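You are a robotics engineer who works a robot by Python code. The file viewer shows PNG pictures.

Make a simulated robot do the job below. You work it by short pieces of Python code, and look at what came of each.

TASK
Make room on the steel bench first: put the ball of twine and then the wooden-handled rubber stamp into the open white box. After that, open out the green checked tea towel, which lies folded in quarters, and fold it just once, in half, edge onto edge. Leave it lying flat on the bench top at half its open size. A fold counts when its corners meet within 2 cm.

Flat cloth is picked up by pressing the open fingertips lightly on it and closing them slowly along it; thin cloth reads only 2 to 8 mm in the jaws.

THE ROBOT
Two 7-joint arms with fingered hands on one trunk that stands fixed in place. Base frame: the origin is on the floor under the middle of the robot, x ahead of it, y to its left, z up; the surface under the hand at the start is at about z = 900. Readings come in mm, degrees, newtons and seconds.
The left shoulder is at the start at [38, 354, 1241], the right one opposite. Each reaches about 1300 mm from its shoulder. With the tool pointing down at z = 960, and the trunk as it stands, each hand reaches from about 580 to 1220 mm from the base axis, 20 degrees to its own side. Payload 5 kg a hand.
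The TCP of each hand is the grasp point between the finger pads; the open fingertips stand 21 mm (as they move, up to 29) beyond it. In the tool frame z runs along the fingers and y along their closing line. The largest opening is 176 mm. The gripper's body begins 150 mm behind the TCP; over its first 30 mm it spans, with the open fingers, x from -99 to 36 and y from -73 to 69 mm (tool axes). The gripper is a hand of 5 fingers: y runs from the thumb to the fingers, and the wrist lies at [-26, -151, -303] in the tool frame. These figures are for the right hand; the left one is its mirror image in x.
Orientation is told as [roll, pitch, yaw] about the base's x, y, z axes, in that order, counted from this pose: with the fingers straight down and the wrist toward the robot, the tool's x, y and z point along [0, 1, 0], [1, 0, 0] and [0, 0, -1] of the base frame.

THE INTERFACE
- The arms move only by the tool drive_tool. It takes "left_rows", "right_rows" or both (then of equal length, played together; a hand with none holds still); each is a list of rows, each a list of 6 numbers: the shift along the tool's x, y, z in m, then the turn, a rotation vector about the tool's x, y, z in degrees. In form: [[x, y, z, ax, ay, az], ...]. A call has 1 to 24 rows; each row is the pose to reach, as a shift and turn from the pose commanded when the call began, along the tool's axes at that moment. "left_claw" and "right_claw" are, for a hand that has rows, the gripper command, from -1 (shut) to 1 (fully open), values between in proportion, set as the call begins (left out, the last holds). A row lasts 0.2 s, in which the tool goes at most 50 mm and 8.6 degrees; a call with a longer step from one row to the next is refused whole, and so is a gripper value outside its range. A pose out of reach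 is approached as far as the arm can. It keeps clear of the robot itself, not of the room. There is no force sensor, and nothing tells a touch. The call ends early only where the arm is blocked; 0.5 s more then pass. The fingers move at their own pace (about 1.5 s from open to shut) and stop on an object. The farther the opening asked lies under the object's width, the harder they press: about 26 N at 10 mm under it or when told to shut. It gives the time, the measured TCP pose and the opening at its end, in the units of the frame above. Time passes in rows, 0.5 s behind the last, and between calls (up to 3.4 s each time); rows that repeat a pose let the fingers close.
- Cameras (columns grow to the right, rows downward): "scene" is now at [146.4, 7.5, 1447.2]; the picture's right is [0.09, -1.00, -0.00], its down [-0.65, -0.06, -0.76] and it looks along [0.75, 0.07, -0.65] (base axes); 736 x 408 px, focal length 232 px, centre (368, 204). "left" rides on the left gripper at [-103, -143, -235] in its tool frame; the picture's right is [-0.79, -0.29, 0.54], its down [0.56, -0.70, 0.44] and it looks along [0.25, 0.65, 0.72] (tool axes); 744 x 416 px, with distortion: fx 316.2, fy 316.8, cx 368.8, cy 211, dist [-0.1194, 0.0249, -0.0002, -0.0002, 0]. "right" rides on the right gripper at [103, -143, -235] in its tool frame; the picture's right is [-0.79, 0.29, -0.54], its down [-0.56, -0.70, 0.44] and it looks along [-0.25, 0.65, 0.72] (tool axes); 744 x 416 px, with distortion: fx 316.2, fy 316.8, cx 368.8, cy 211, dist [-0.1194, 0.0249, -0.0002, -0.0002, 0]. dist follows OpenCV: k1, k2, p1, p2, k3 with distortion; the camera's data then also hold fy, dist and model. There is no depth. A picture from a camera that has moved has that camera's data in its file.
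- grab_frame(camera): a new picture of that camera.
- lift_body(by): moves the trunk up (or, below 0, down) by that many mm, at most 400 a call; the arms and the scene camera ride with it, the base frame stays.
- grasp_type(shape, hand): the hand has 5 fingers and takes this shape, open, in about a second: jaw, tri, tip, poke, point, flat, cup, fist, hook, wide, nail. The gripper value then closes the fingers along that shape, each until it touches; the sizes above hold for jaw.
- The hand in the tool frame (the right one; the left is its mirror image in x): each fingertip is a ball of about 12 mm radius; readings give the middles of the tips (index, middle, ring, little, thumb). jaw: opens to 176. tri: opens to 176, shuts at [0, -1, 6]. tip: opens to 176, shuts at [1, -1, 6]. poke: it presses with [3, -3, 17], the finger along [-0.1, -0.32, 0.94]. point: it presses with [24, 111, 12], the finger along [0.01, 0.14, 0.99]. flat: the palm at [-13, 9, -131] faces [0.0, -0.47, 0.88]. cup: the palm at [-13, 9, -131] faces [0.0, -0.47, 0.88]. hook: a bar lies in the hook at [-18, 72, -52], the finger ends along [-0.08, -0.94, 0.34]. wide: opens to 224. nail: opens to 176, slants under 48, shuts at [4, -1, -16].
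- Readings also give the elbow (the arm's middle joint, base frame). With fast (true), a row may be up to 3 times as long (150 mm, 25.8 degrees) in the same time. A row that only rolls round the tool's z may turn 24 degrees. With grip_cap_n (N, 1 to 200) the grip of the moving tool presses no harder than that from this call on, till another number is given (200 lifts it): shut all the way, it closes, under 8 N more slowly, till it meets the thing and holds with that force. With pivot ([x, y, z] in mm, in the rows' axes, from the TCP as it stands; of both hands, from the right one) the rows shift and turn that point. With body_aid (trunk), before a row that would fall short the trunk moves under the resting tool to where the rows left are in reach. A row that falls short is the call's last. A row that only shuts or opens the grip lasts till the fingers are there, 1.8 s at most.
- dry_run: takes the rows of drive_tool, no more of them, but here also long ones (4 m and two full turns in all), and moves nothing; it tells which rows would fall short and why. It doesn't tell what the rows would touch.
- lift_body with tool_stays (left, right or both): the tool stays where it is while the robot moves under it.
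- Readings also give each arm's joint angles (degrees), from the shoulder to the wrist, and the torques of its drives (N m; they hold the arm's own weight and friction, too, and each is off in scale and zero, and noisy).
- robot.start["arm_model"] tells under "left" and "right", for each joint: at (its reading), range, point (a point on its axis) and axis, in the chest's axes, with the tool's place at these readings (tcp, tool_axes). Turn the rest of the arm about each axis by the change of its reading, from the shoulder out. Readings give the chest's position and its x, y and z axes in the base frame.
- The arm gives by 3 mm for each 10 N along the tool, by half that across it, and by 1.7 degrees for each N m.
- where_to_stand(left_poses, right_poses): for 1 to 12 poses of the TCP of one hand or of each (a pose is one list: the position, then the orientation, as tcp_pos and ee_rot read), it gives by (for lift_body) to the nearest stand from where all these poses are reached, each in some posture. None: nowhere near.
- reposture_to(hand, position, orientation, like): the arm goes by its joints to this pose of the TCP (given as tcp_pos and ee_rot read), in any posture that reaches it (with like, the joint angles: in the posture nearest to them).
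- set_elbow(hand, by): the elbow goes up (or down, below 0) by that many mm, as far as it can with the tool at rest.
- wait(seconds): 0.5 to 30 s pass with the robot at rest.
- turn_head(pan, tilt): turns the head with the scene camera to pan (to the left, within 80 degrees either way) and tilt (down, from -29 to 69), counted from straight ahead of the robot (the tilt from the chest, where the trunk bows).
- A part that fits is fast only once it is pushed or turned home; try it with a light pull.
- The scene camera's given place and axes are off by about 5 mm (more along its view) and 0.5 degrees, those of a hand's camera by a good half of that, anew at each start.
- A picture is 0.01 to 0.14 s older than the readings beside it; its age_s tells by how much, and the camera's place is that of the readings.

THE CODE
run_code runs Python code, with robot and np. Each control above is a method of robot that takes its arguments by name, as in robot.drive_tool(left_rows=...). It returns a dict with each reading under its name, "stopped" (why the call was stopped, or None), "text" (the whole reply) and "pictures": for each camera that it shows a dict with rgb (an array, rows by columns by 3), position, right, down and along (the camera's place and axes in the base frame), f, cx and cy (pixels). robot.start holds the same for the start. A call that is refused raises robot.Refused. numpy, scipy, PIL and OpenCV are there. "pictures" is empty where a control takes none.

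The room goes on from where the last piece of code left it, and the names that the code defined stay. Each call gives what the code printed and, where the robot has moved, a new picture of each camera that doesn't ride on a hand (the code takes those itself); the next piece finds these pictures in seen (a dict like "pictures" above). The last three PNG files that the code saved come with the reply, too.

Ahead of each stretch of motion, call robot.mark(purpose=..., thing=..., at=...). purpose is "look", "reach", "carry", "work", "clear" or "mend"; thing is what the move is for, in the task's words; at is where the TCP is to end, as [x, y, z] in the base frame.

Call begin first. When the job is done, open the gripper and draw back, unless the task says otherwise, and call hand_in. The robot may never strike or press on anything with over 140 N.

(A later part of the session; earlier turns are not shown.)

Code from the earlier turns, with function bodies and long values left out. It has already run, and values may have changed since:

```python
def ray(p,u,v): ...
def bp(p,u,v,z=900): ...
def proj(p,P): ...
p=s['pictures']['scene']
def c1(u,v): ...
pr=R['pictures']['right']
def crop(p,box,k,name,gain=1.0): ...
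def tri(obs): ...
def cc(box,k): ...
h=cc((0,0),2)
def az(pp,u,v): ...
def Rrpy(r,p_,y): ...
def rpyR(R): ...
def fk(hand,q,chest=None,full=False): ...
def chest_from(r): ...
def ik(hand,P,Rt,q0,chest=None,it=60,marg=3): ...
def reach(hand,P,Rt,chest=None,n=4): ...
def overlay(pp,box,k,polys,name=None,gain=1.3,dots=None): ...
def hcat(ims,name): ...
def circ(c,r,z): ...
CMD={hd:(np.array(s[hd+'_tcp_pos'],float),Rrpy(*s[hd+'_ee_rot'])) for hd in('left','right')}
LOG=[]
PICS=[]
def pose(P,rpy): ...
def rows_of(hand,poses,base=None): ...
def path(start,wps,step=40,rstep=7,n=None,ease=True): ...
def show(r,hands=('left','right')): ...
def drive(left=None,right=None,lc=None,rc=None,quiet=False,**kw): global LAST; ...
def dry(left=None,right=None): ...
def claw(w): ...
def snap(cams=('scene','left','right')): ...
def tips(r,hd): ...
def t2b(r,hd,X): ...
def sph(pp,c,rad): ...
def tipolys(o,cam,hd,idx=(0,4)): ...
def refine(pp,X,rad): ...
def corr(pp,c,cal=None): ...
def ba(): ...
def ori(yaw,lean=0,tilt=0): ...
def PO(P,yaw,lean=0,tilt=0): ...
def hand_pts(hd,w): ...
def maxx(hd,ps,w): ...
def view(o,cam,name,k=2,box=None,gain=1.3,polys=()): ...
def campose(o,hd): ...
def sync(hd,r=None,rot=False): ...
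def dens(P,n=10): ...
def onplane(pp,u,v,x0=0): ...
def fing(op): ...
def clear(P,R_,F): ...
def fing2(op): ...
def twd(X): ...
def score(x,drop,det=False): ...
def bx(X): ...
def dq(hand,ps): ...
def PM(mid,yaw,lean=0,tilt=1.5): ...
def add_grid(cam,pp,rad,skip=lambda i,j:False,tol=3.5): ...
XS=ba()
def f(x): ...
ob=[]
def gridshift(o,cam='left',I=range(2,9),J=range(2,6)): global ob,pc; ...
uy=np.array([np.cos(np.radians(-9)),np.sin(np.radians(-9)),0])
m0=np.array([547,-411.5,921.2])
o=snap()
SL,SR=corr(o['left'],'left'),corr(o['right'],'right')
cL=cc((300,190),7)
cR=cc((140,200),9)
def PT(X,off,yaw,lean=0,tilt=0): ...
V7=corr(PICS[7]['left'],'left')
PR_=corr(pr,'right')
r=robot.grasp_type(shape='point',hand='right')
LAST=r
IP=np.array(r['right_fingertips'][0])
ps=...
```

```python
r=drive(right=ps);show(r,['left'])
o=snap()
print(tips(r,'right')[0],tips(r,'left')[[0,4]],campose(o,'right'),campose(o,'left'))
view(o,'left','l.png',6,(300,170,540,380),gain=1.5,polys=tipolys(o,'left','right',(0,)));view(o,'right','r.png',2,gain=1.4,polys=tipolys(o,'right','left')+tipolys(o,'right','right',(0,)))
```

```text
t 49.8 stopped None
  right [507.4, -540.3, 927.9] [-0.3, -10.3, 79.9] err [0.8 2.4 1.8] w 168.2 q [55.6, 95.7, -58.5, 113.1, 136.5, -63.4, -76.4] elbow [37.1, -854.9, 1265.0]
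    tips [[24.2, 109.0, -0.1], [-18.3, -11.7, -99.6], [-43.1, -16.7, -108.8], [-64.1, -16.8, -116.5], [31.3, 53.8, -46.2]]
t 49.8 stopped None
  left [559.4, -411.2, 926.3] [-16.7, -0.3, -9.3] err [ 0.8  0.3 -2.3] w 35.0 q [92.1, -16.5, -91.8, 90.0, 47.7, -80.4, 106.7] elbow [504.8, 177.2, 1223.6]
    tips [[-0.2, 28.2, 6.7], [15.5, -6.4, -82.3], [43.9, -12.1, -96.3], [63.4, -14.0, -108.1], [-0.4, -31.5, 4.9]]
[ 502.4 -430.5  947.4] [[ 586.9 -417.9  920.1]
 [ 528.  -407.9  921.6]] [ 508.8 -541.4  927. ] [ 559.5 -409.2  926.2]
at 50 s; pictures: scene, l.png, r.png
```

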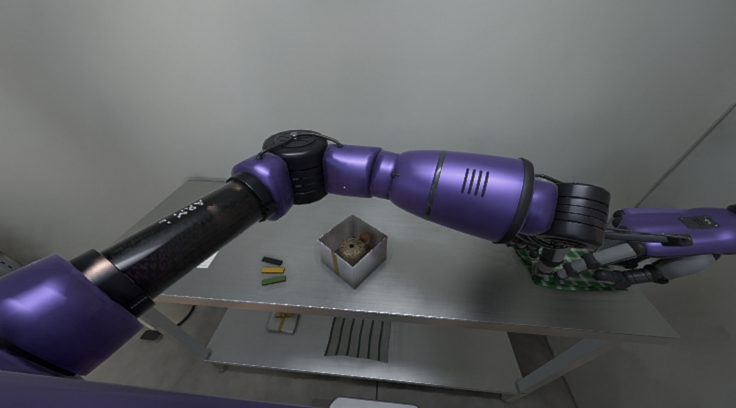

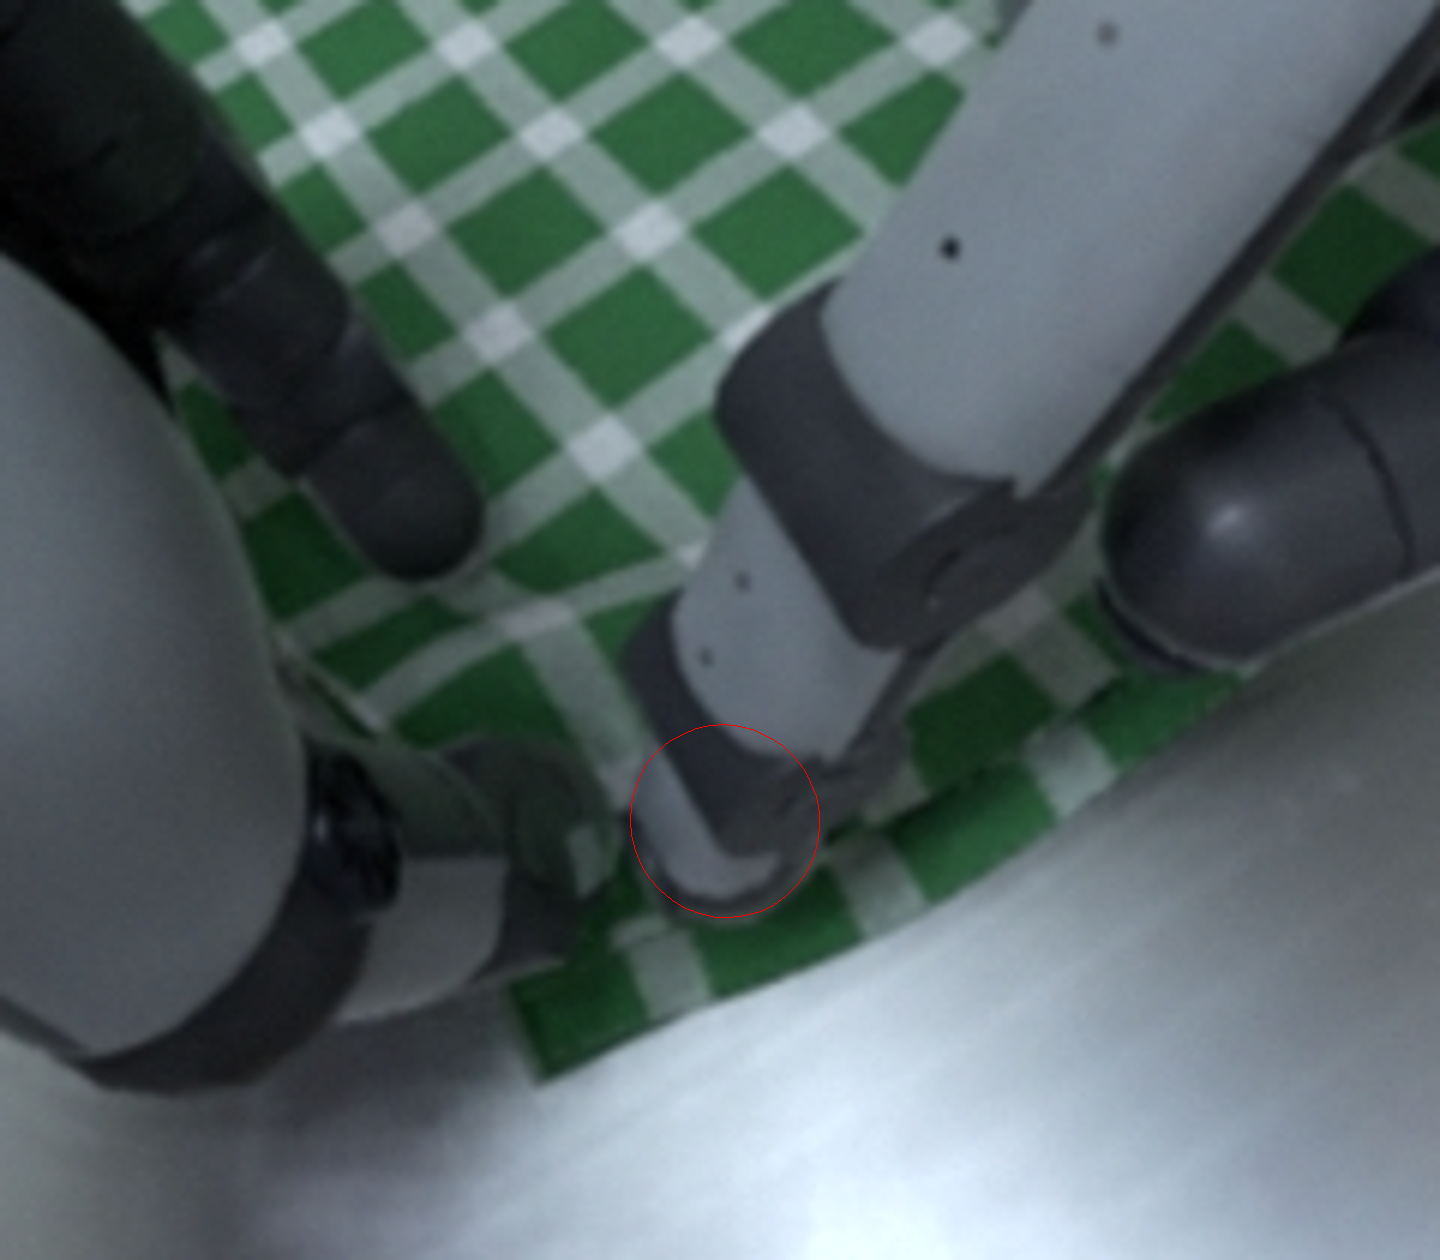

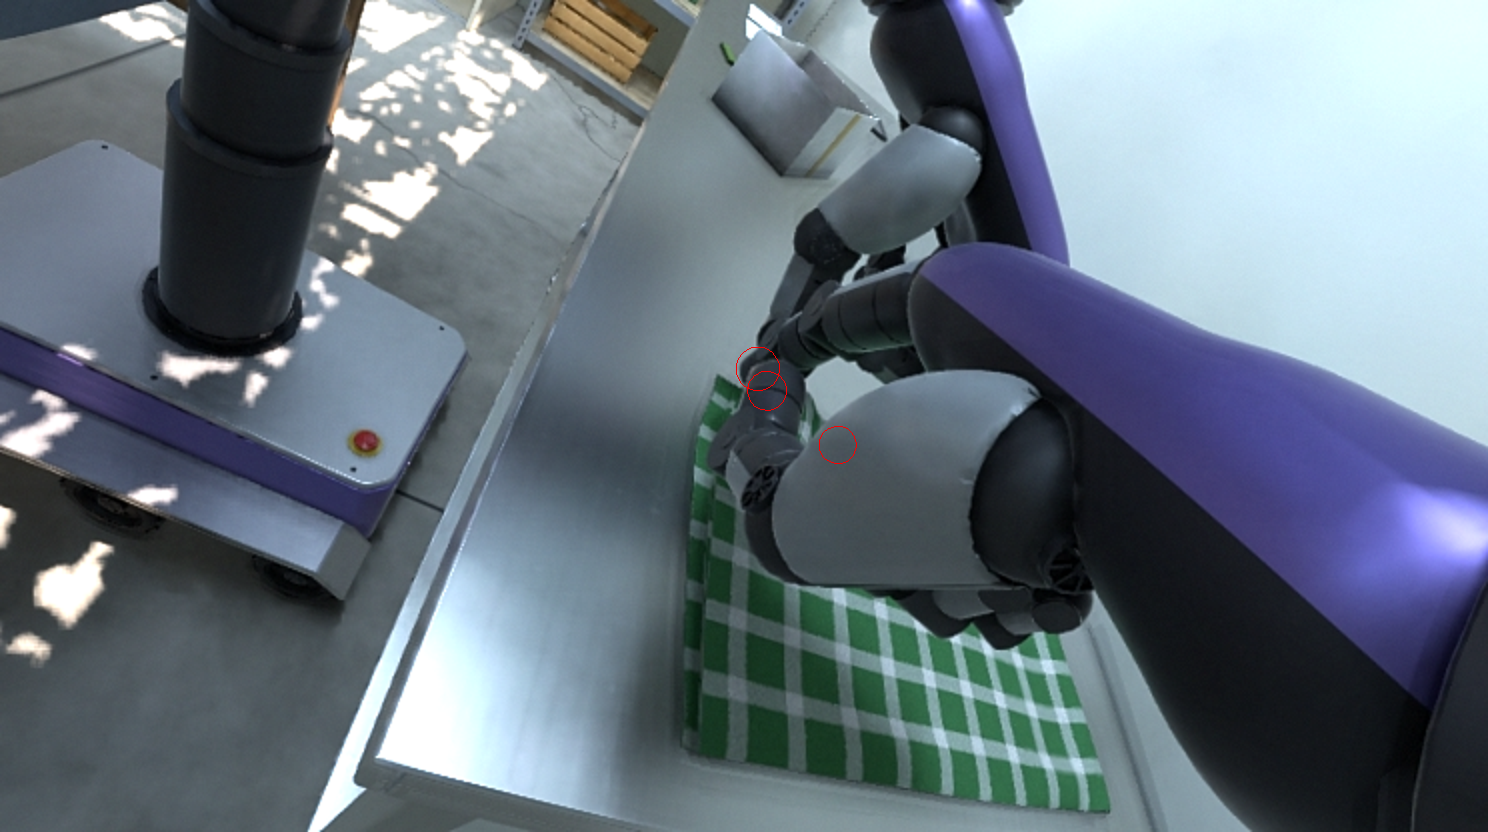

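```python
SL=corr(o['left'],'left');c6=cc((300,170),6)
for n,uv,z in[('corner',(538,1084),903),('lo',(708,1000),903),('lo2',(865,940),903),('top',(660,912),907),('top2',(835,850),907)]: print(n,bp(SL,*c6(*uv),z=z))
CMD['right']=(np.array([508.,-540.9,927.4]),CMD['right'][1]);IP=np.array([24,110,0.])
pin=np.array([499.5,-426,0])
ps=path(CMD['right'],[PT(pin+[0,0,915],IP,80,0,10)],n=4)
r=drive(right=ps)
o=snap()
print(tips(r,'right')[0],campose(o,'right'),r['right_joint torques'],LOG[-2]['right_joint torques'])
view(o,'left','l.png',8,(340,230,520,380),gain=1.7,polys=tipolys(o,'left','right',(0,)));view(o,'right','r.png',8,(310,140,450,270),gain=1.6,polys=tipolys(o,'right','right',(0,)))
```

```text
corner [ 501.  -389.9  903. ]
lo [ 498.4 -417.2  903. ]
lo2 [ 493.6 -440.9  903. ]
top [ 511.9 -417.8  907. ]
top2 [ 505.7 -444.2  907. ]
t 51.0 stopped None
  right [503.6, -538.3, 896.0] [-0.2, -10.3, 79.9] err [-0.7 -1.4  0.1] w 168.2 q [53.5, 95.4, -60.3, 113.4, 136.1, -60.5, -78.7] elbow [36.7, -852.6, 1264.9]
    tips [[24.2, 109.0, -0.1], [-18.3, -11.7, -99.6], [-43.1, -16.7, -108.8], [-64.1, -16.8, -116.5], [31.3, 53.8, -46.2]]
[ 498.6 -428.5  915.5] [ 504.3 -539.1  896.5] [31.64, 29.95, 34.33, 2.64, 5.36, 1.1, -0.01] [30.75, 29.29, 35.08, 1.12, 5.49, 1.44, 0.04]
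at 51 s; pictures: scene, l.png, r.png
```

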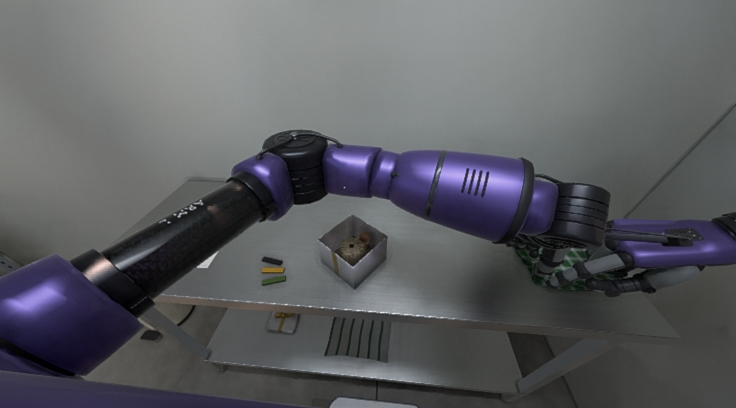

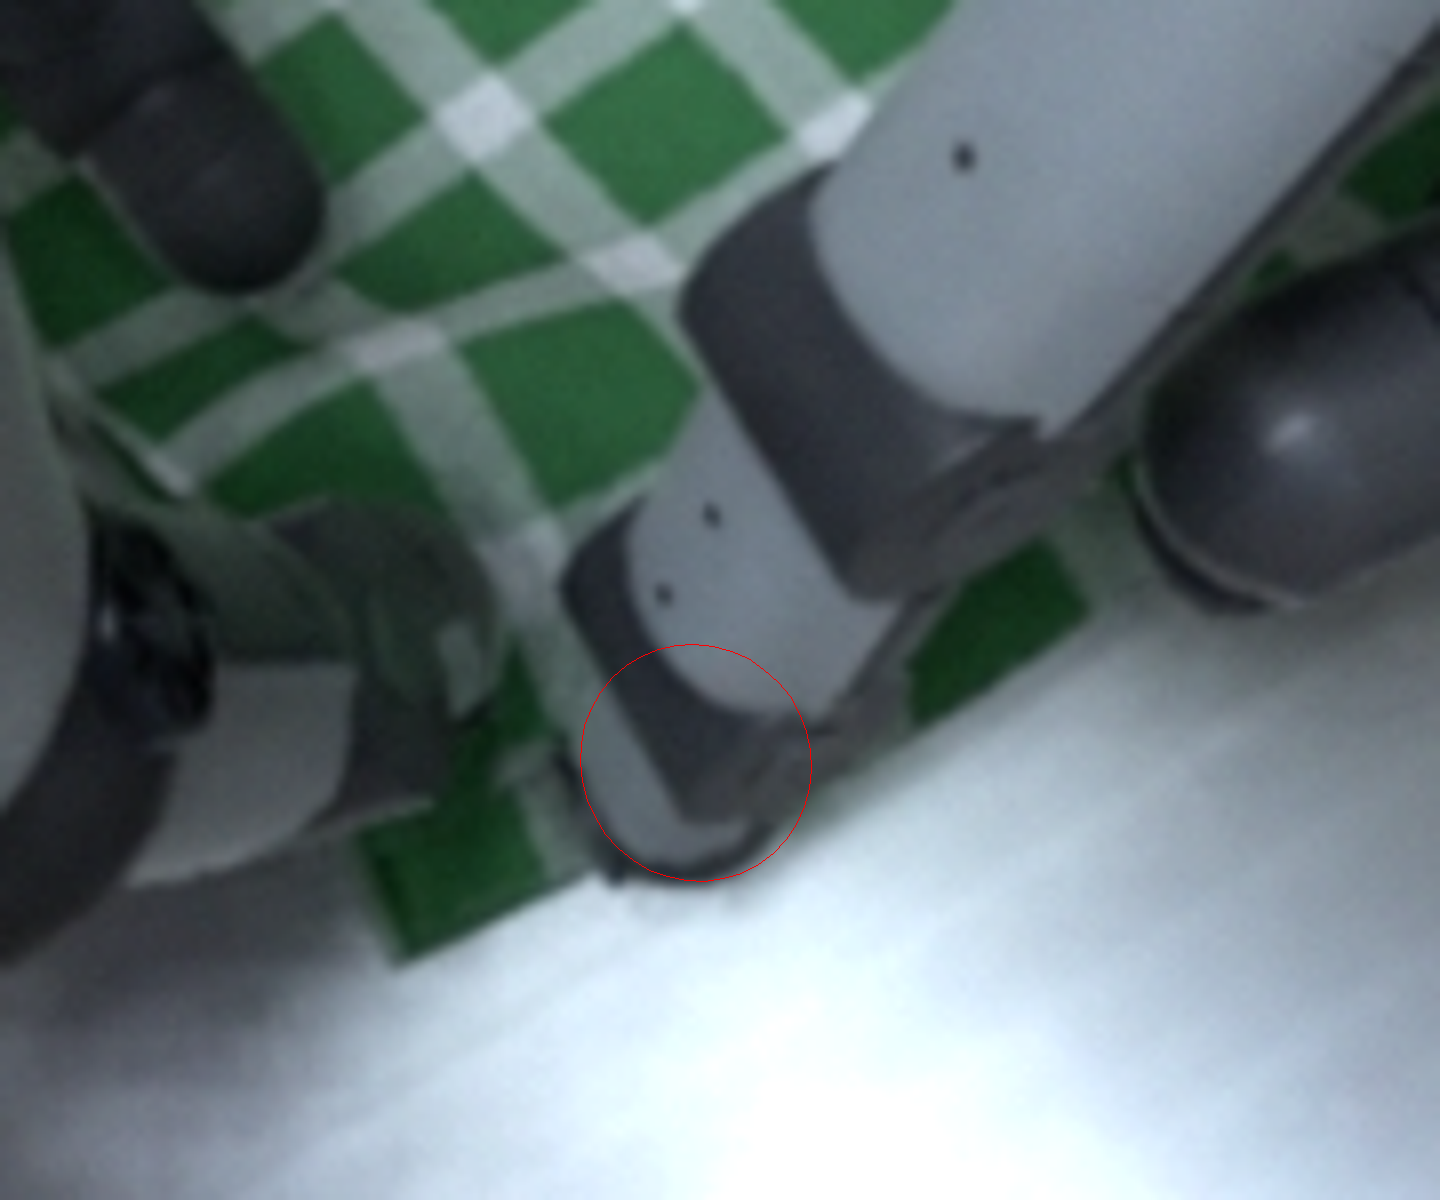

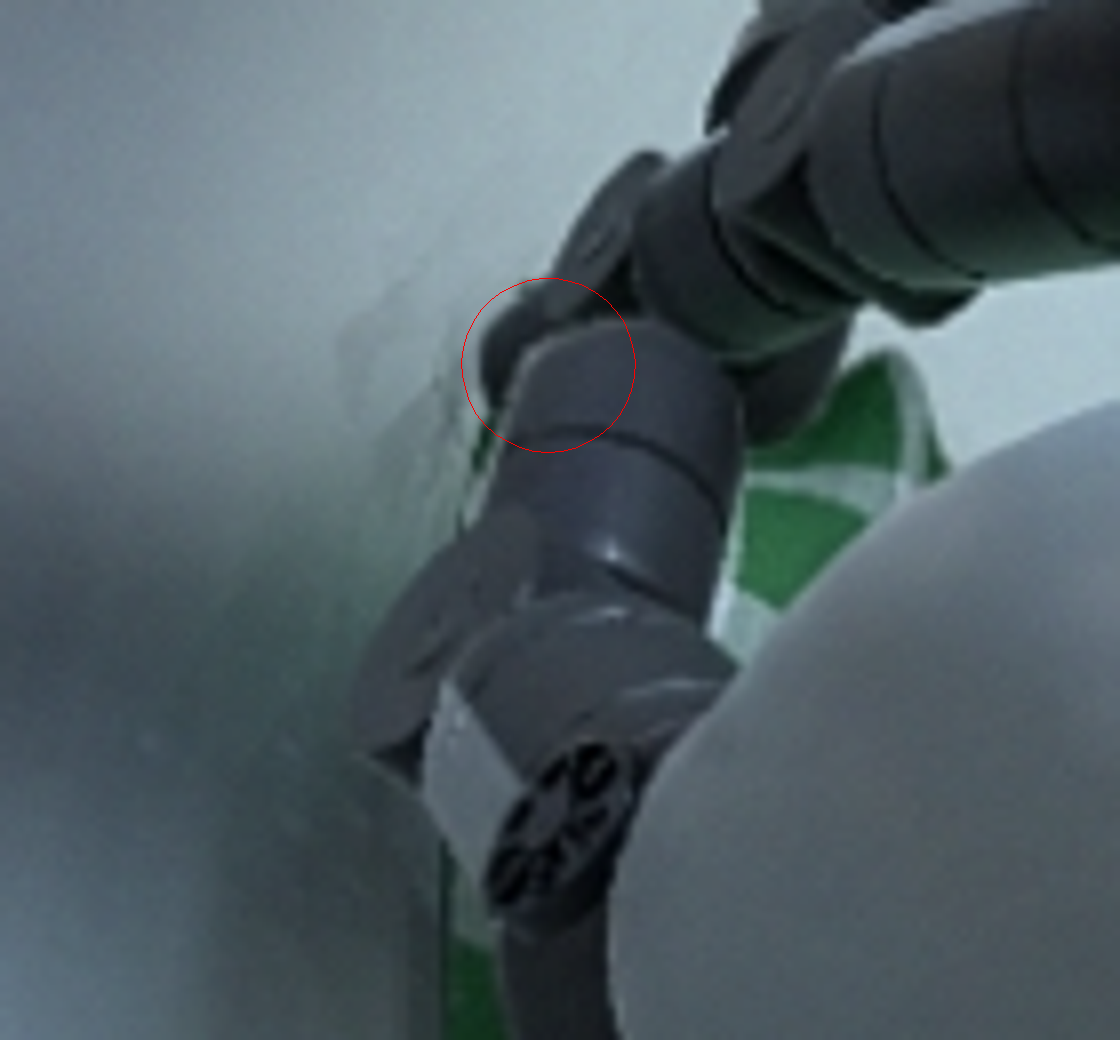

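```python
robot.mark(purpose='work',thing='tea towel, lower layers',at=[478,-537,891])
pin=np.array([501.,-425,0])
r=drive(right=path(CMD['right'],[PT(pin+[0,0,910],IP,80,0,10)],n=2))
o=snap()
print(tips(r,'right')[0],campose(o,'right'),r['right_joint torques'],LOG[-2]['right_joint torques'])
view(o,'left','l.png',8,(340,230,520,380),gain=1.7,polys=tipolys(o,'left','right',(0,)))
```

```text
t 51.8 stopped None
  right [505.9, -536.3, 892.9] [0.0, -10.7, 80.0] err [ 0.1 -0.4  2. ] w 0.0 q [53.3, 95.0, -60.5, 113.0, 136.5, -60.3, -79.3] elbow [39.8, -853.3, 1263.8]
    tips [[23.8, 109.6, -0.1], [-18.3, -11.7, -99.6], [-43.1, -16.7, -108.8], [-64.1, -16.8, -116.5], [31.3, 53.8, -46.2]]
[ 501.2 -426.1  913.3] [ 505.6 -537.9  892.1] [29.39, 29.83, 31.47, 1.53, 4.98, 1.13, -0.08] [31.64, 29.95, 34.33, 2.64, 5.36, 1.1, -0.01]
at 52 s; pictures: scene, l.png
```

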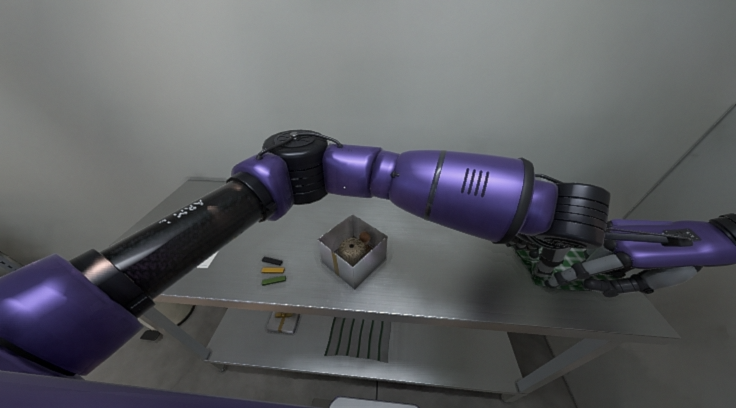

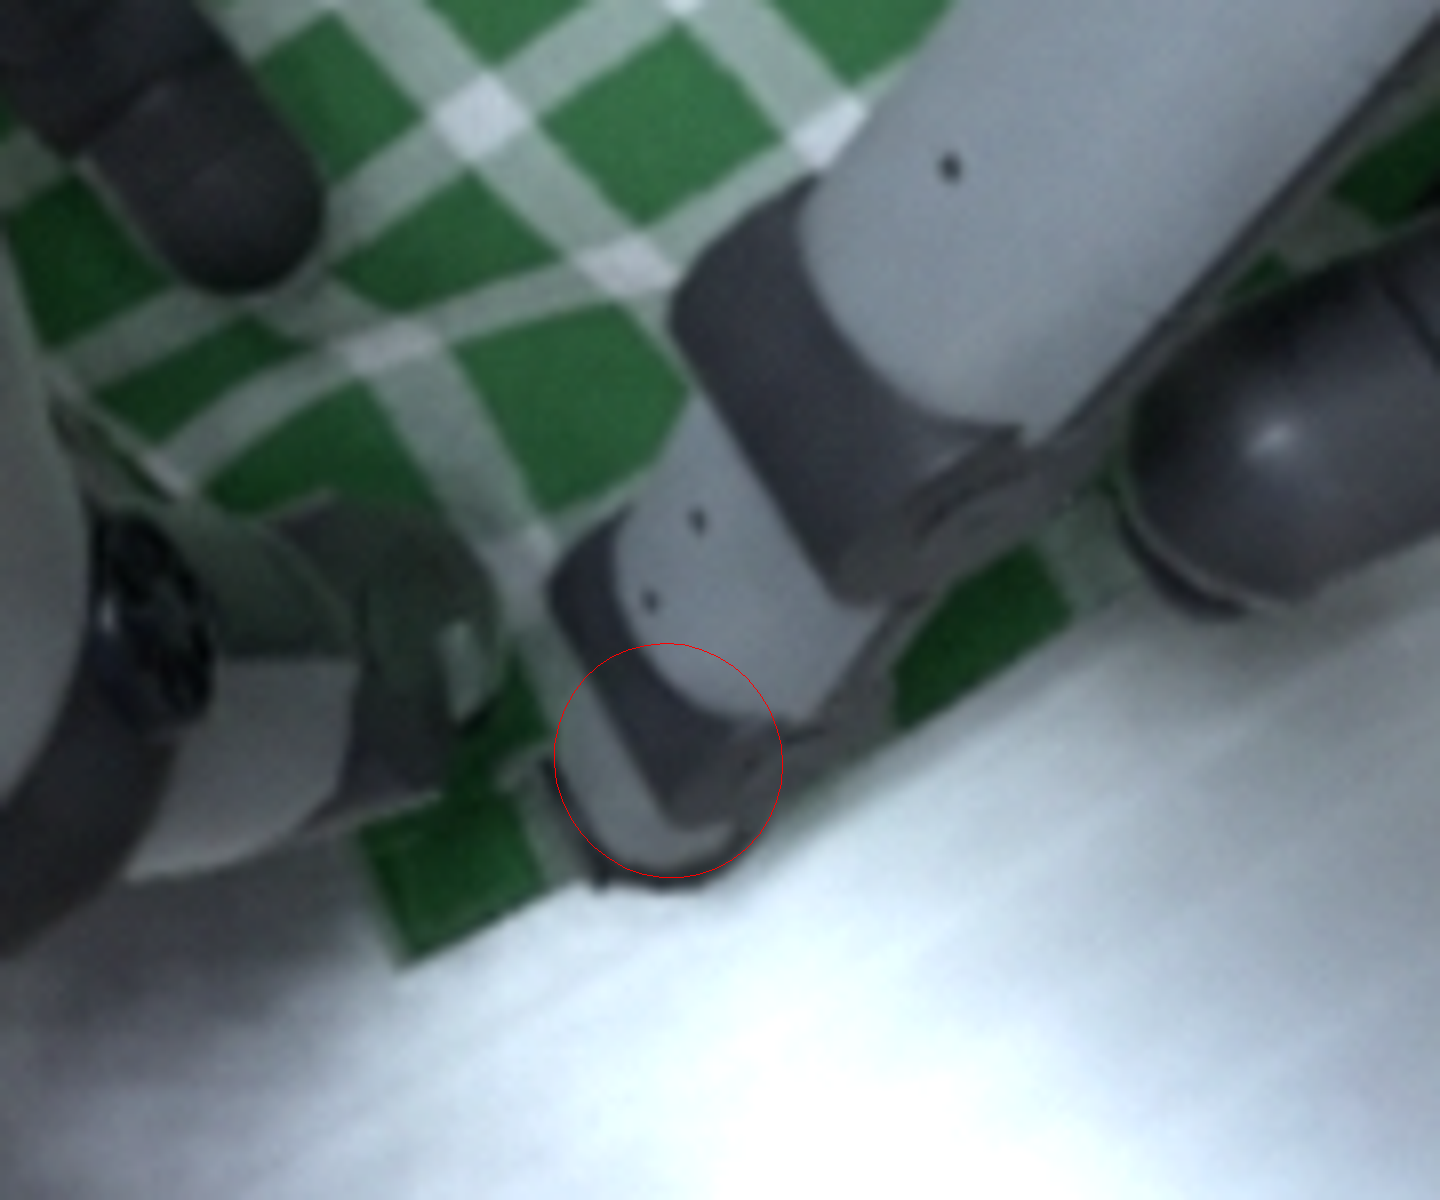

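```python
pin=np.array([480.,-425,0])
r=drive(right=path(CMD['right'],[PT(pin+[0,0,910],IP,80,0,10)],n=5))
o=snap()
print(tips(r,'right')[0],campose(o,'right'),r['right_joint torques'],tips(r,'left')[[0,4]])
view(o,'left','l.png',7,(310,210,520,400),gain=1.7);view(o,'right','r.png',6,(290,130,490,300),gain=1.6)
```

```text
t 53.9 stopped None
  right [484.5, -536.5, 891.2] [-0.1, -10.6, 79.9] err [-0.3 -0.6  0.3] w 167.7 q [52.6, 97.8, -61.6, 115.5, 137.8, -58.7, -81.0] elbow [22.4, -854.7, 1279.7]
    tips [[24.5, 109.3, 0.1], [-18.3, -11.7, -99.6], [-43.1, -16.7, -108.8], [-64.1, -16.8, -116.5], [31.3, 53.8, -46.2]]
[ 479.2 -426.4  911.2] [ 483.2 -536.7  890.8] [27.83, 31.41, 32.31, 1.8, 4.96, 0.72, 0.13] [[ 586.7 -417.9  920.4]
 [ 528.  -407.7  920.8]]
at 54 s; pictures: scene, l.png, r.png
```

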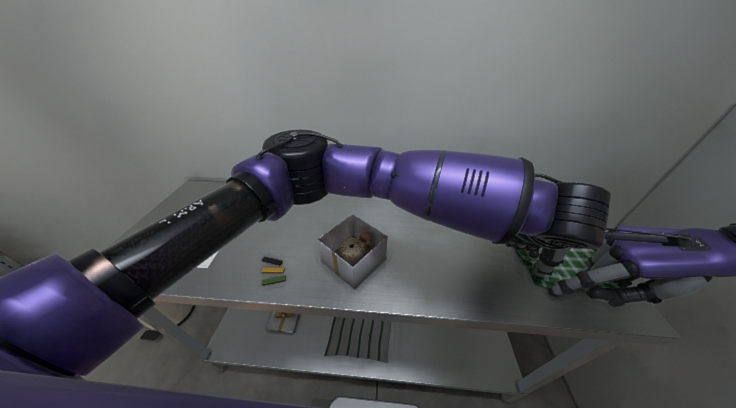

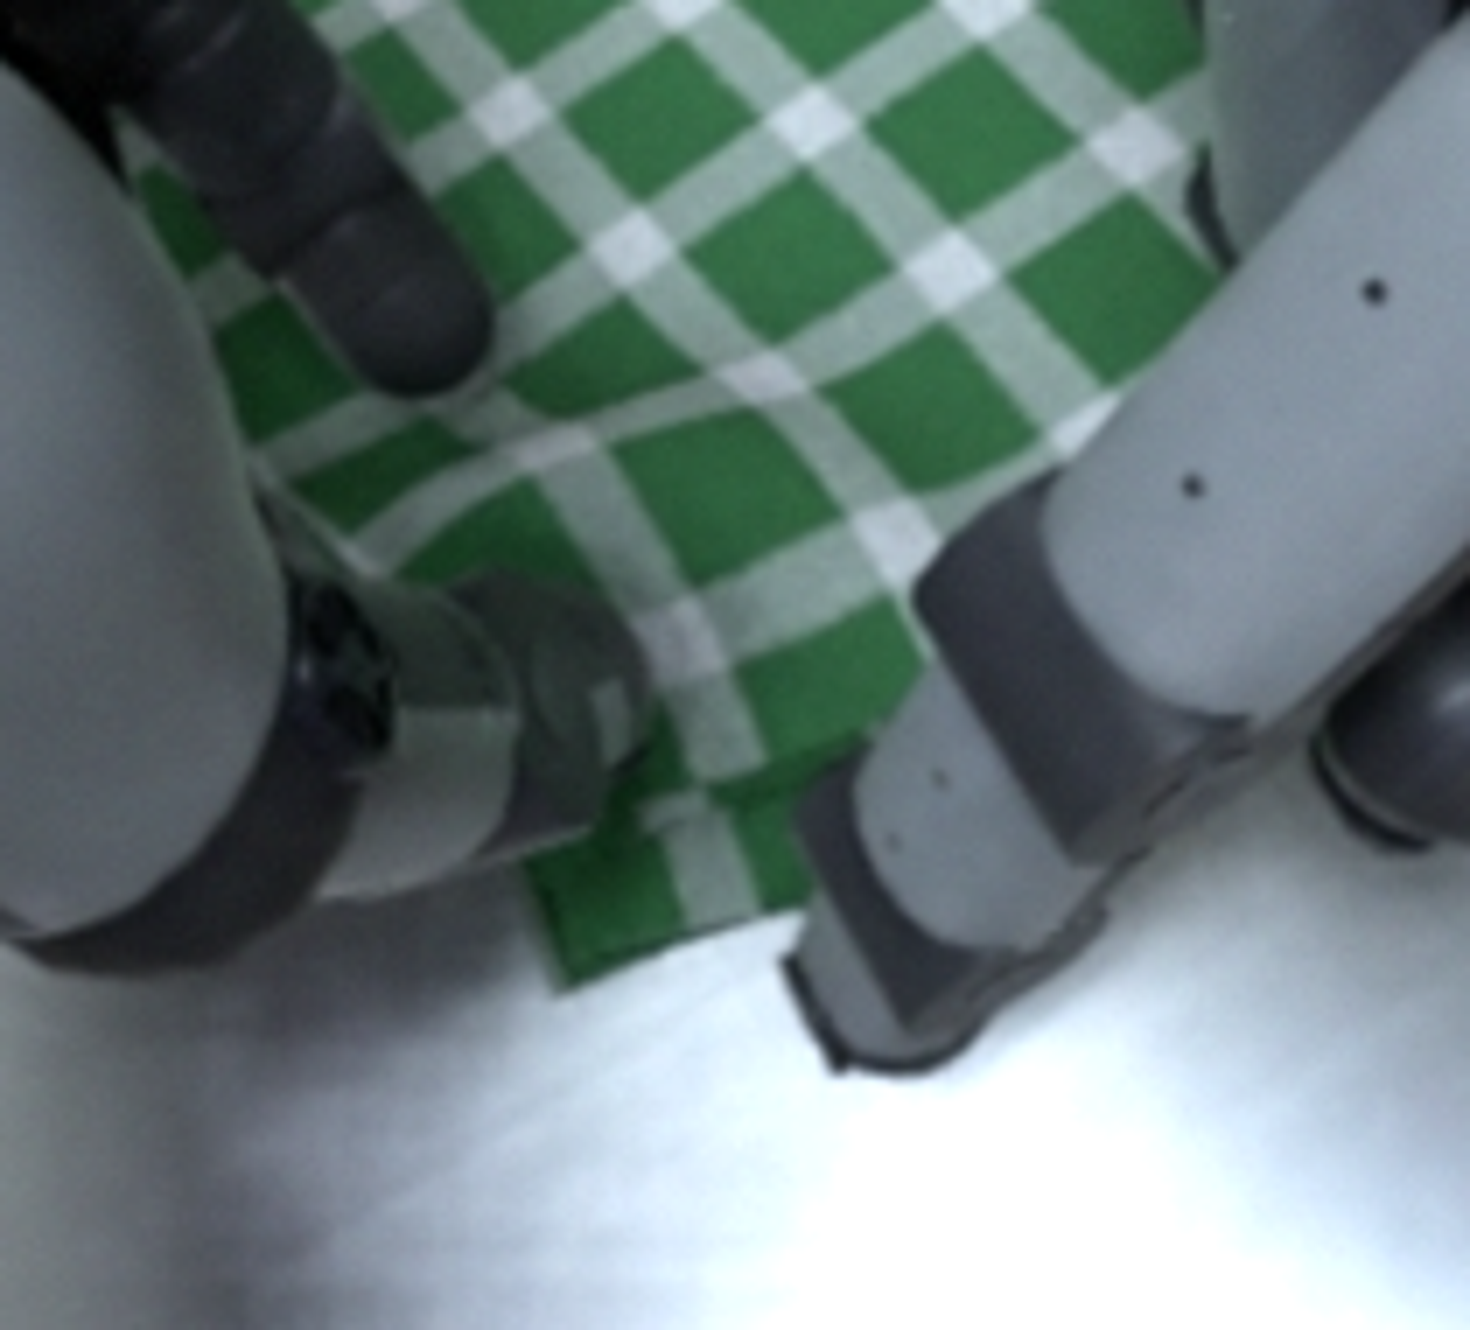

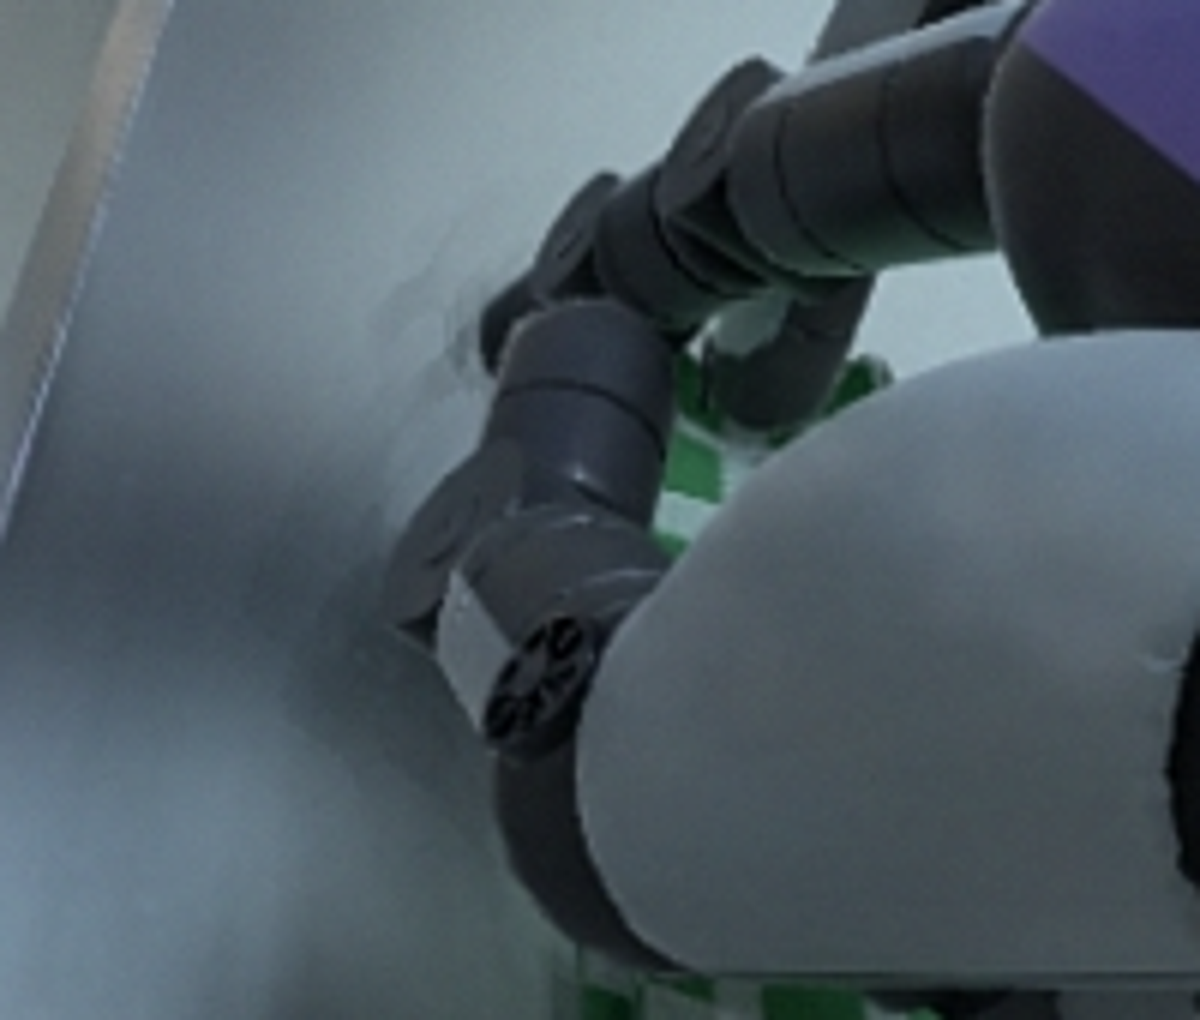

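```python
robot.mark(purpose='mend',thing='tea towel, top corner',at=[548,-410,928])
gl=PM(m0+1*uy+[0,0,2.5],-9,-17,-0.5)
r=drive(left=path(CMD['left'],[gl],n=3),right=path(CMD['right'],[PT([481,-429,928],IP,80,0,14)],n=3),lc=claw(58))
o=snap()
sh=gridshift(o,I=range(2,6),J=range(1,3));print(len(ob),tips(r,'left')[[0,4]],campose(o,'left'),'true tcp',campose(o,'left')-sh)
view(o,'left','l.png',7,(310,210,520,400),gain=1.7);view(o,'right','r.png',6,(290,130,490,300),gain=1.6)
```

```text
t 55.2 stopped None
  left [549.6, -409.4, 927.3] [-16.9, 0.7, -9.2] err [ 0.8  0.6 -2.3] w 56.7 q [91.8, -16.4, -91.2, 90.6, 48.3, -81.1, 106.9] elbow [506.1, 181.8, 1225.3]
    tips [[0.8, 39.1, 6.4], [14.4, -7.1, -83.6], [44.3, -11.8, -99.4], [64.1, -14.0, -110.3], [0.5, -41.1, 5.0]]
  right [485.5, -538.9, 901.2] [-0.2, -14.1, 80.1] err [-0.6 -0.6 -0.2] w 167.7 q [52.8, 98.4, -62.6, 113.6, 143.2, -59.6, -85.7] elbow [16.1, -854.0, 1284.4]
    tips [[24.5, 109.3, 0.1], [-18.3, -11.7, -99.6], [-43.1, -16.7, -108.8], [-64.1, -16.8, -116.5], [31.3, 53.8, -46.2]]
8 [[ 587.9 -416.7  920.5]
 [ 508.8 -403.8  922.9]] [ 550.4 -407.6  926.6] true tcp [ 551.6 -409.2  927. ]
at 55 s; pictures: scene, l.png, r.png
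```

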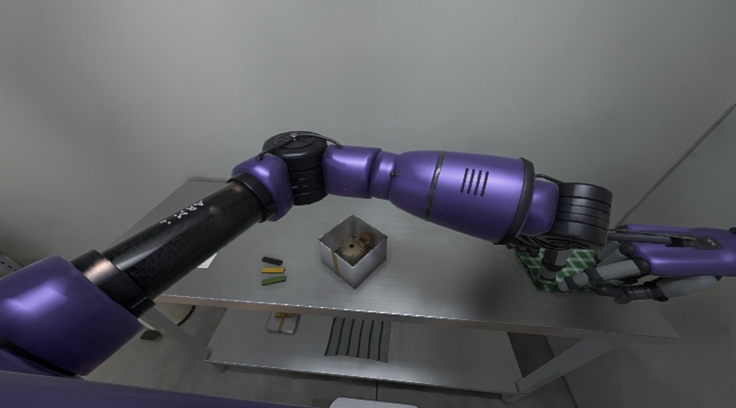

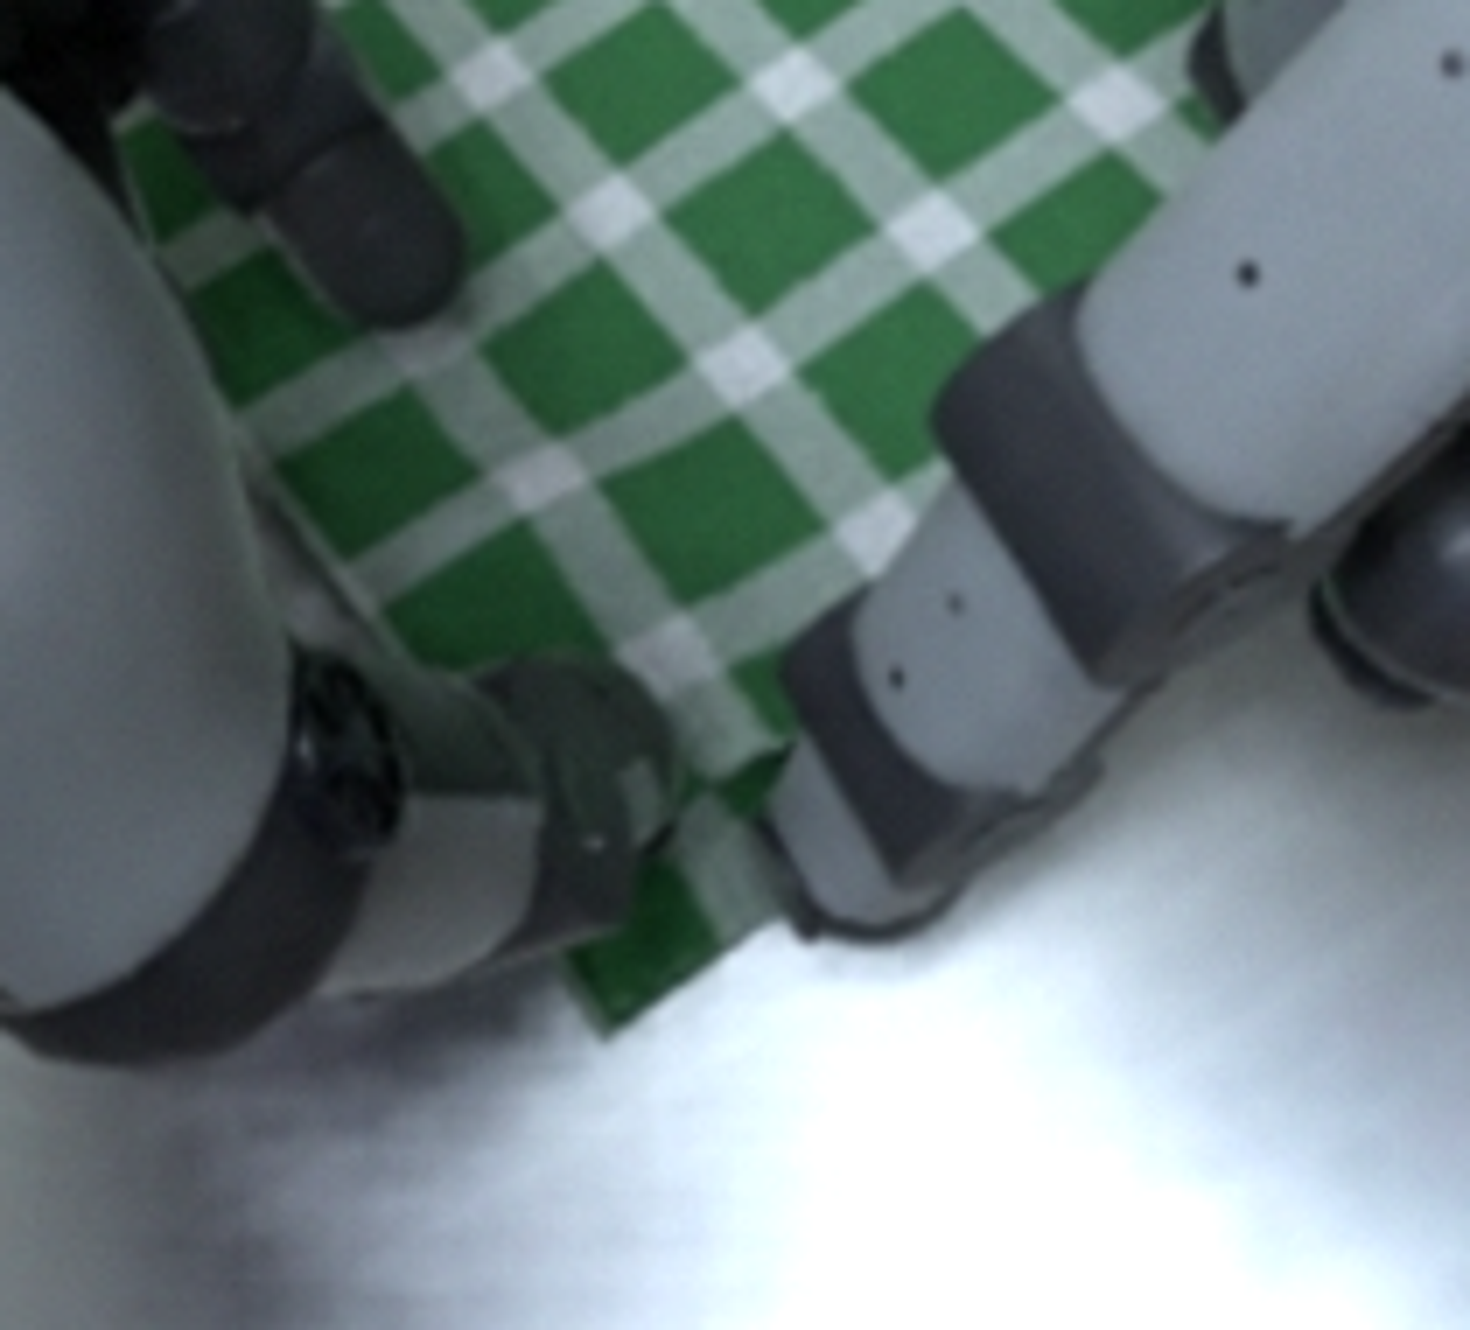

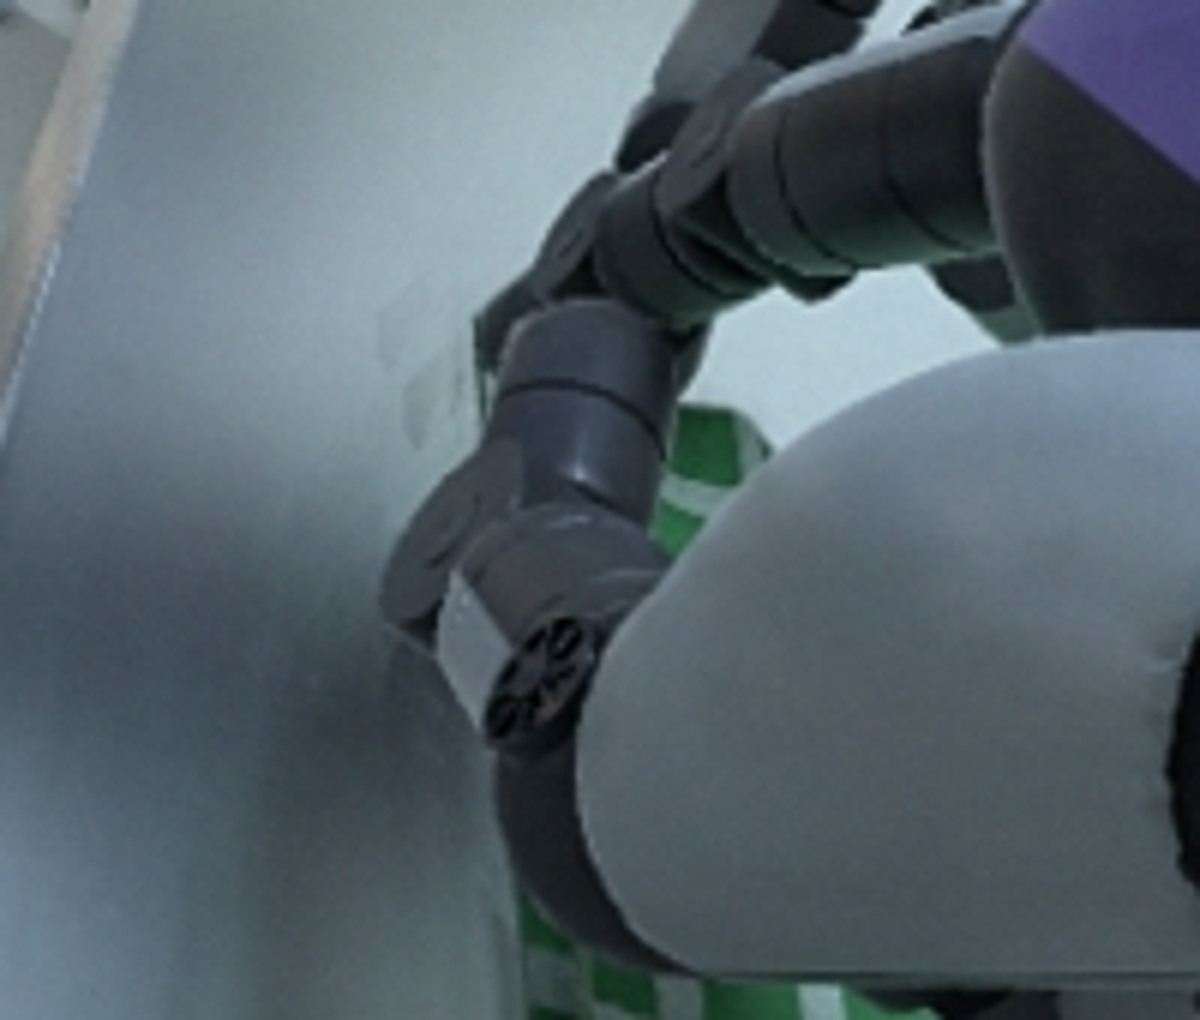

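```python
SL=corr(o['left'],'left');c7=cc((310,210),7)
for n,uv,z in[('corner',(608,1040),903),('lo',(722,952),903),('lo2',(780,918),903),('top',(715,778),907),('top2',(770,748),907),('g80',(672,662),907),('g70',(545,478),907),('g60',(425,345),907),('g81',(885,530),907),('g71',(745,365),907),('g61',(612,208),907)]: print(n,bp(SL,*c7(*uv),z=z))
print(XS['g',8,0],XS['g',7,0],XS['g',6,0],XS['g',8,1],XS['g',7,1],XS['g',6,1],tips(r,'right')[0])
view(o,'left','l.png',10,(370,280,470,375),gain=2.2,polys=tipolys(o,'left','right',(0,))+[(np.array([x,y,903.]),'yellow') for x in(480,490,500) for y in(-400,-410,-420,-430)])
```

```text
corner [ 482.3 -390.4  903. ]
lo [ 484.2 -407.8  903. ]
lo2 [ 483.9 -416.1  903. ]
top [ 501.9 -418.1  907. ]
top2 [ 501.5 -426.   907. ]
g80 [ 518.1 -421.2  907. ]
g70 [ 550.7 -419.6  907. ]
g60 [ 579.5 -414.7  907. ]
g81 [ 518.  -454.1  907. ]
g71 [ 549.5 -451.6  907. ]
g61 [ 583.1 -449.   907. ]
[ 514.7 -421.   907.3] [ 549.1 -419.2  906.5] [ 583.8 -415.9  906.6] [ 516.9 -455.4  907.1] [ 550.9 -453.   906.2] [ 584.5 -450.1  906.3] [ 479.6 -430.2  927.6]
at 55 s; pictures: l.png
```

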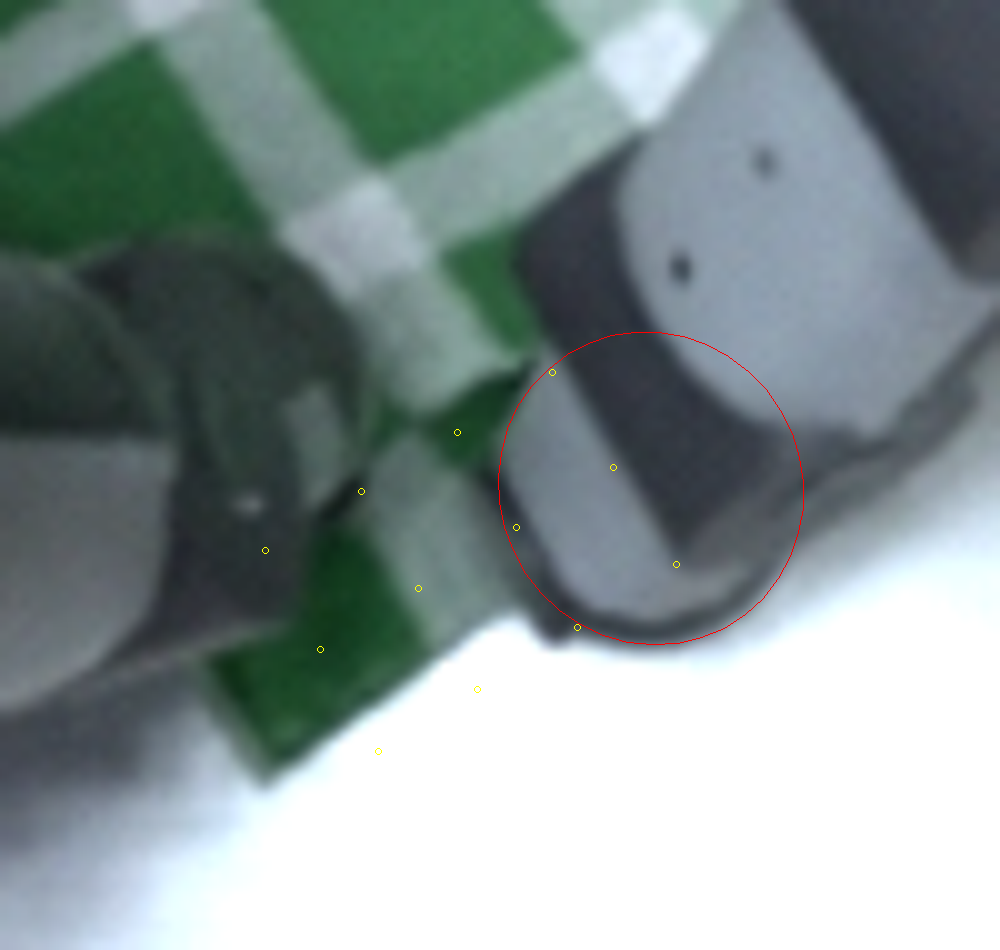

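```python
robot.mark(purpose='work',thing='tea towel, top corner',at=[575,-413,928])
r=drive(right=path(CMD['right'],[PT([491,-426,922],IP,80,0,15),PT([491,-426,909.5],IP,80,0,15)],n=3))
print(tips(r,'right')[0],r['right_joint torques'])
oa=snap(('left',))
gl=PM(m0+9*uy+[0,0,1.7],-9,-17,-0.3)
r=drive(left=path(CMD['left'],[gl],n=3),lc=claw(42))
o=snap()
print(tips(r,'left')[[0,4]],tips(r,'right')[0])
view(oa,'left','a.png',7,(310,210,520,400),gain=1.7);view(o,'left','l.png',7,(310,210,520,400),gain=1.7)
```

```text
t 56.4 stopped None
  right [495.5, -535.5, 880.9] [-0.1, -16.0, 80.1] err [-0.7 -0.7 -0.1] w 0.1 q [51.6, 96.5, -63.7, 111.6, 144.7, -58.7, -88.7] elbow [27.0, -854.0, 1270.0]
    tips [[23.6, 111.3, -1.3], [-18.3, -11.7, -99.6], [-43.1, -16.7, -108.8], [-64.1, -16.8, -116.5], [31.3, 53.8, -46.2]]
[ 490.6 -426.4  912.8] [28.13, 30.91, 31.32, 3.95, 4.87, 0.35, -0.08]
t 57.6 stopped None
  left [556.6, -410.6, 925.5] [-17.0, 0.7, -9.2] err [-0.1  0.6 -3.3] w 42.9 q [91.7, -16.3, -91.2, 89.9, 48.2, -80.6, 106.2] elbow [507.0, 178.6, 1221.0]
    tips [[-0.8, 30.2, 6.3], [15.4, -7.1, -89.1], [43.8, -12.3, -102.7], [63.2, -12.8, -112.9], [0.2, -30.6, 4.2]]
[[ 585.9 -418.   919.3]
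 [ 526.2 -406.7  921.8]] [ 491.4 -427.2  913.3]
at 58 s; pictures: scene, a.png, l.png
```

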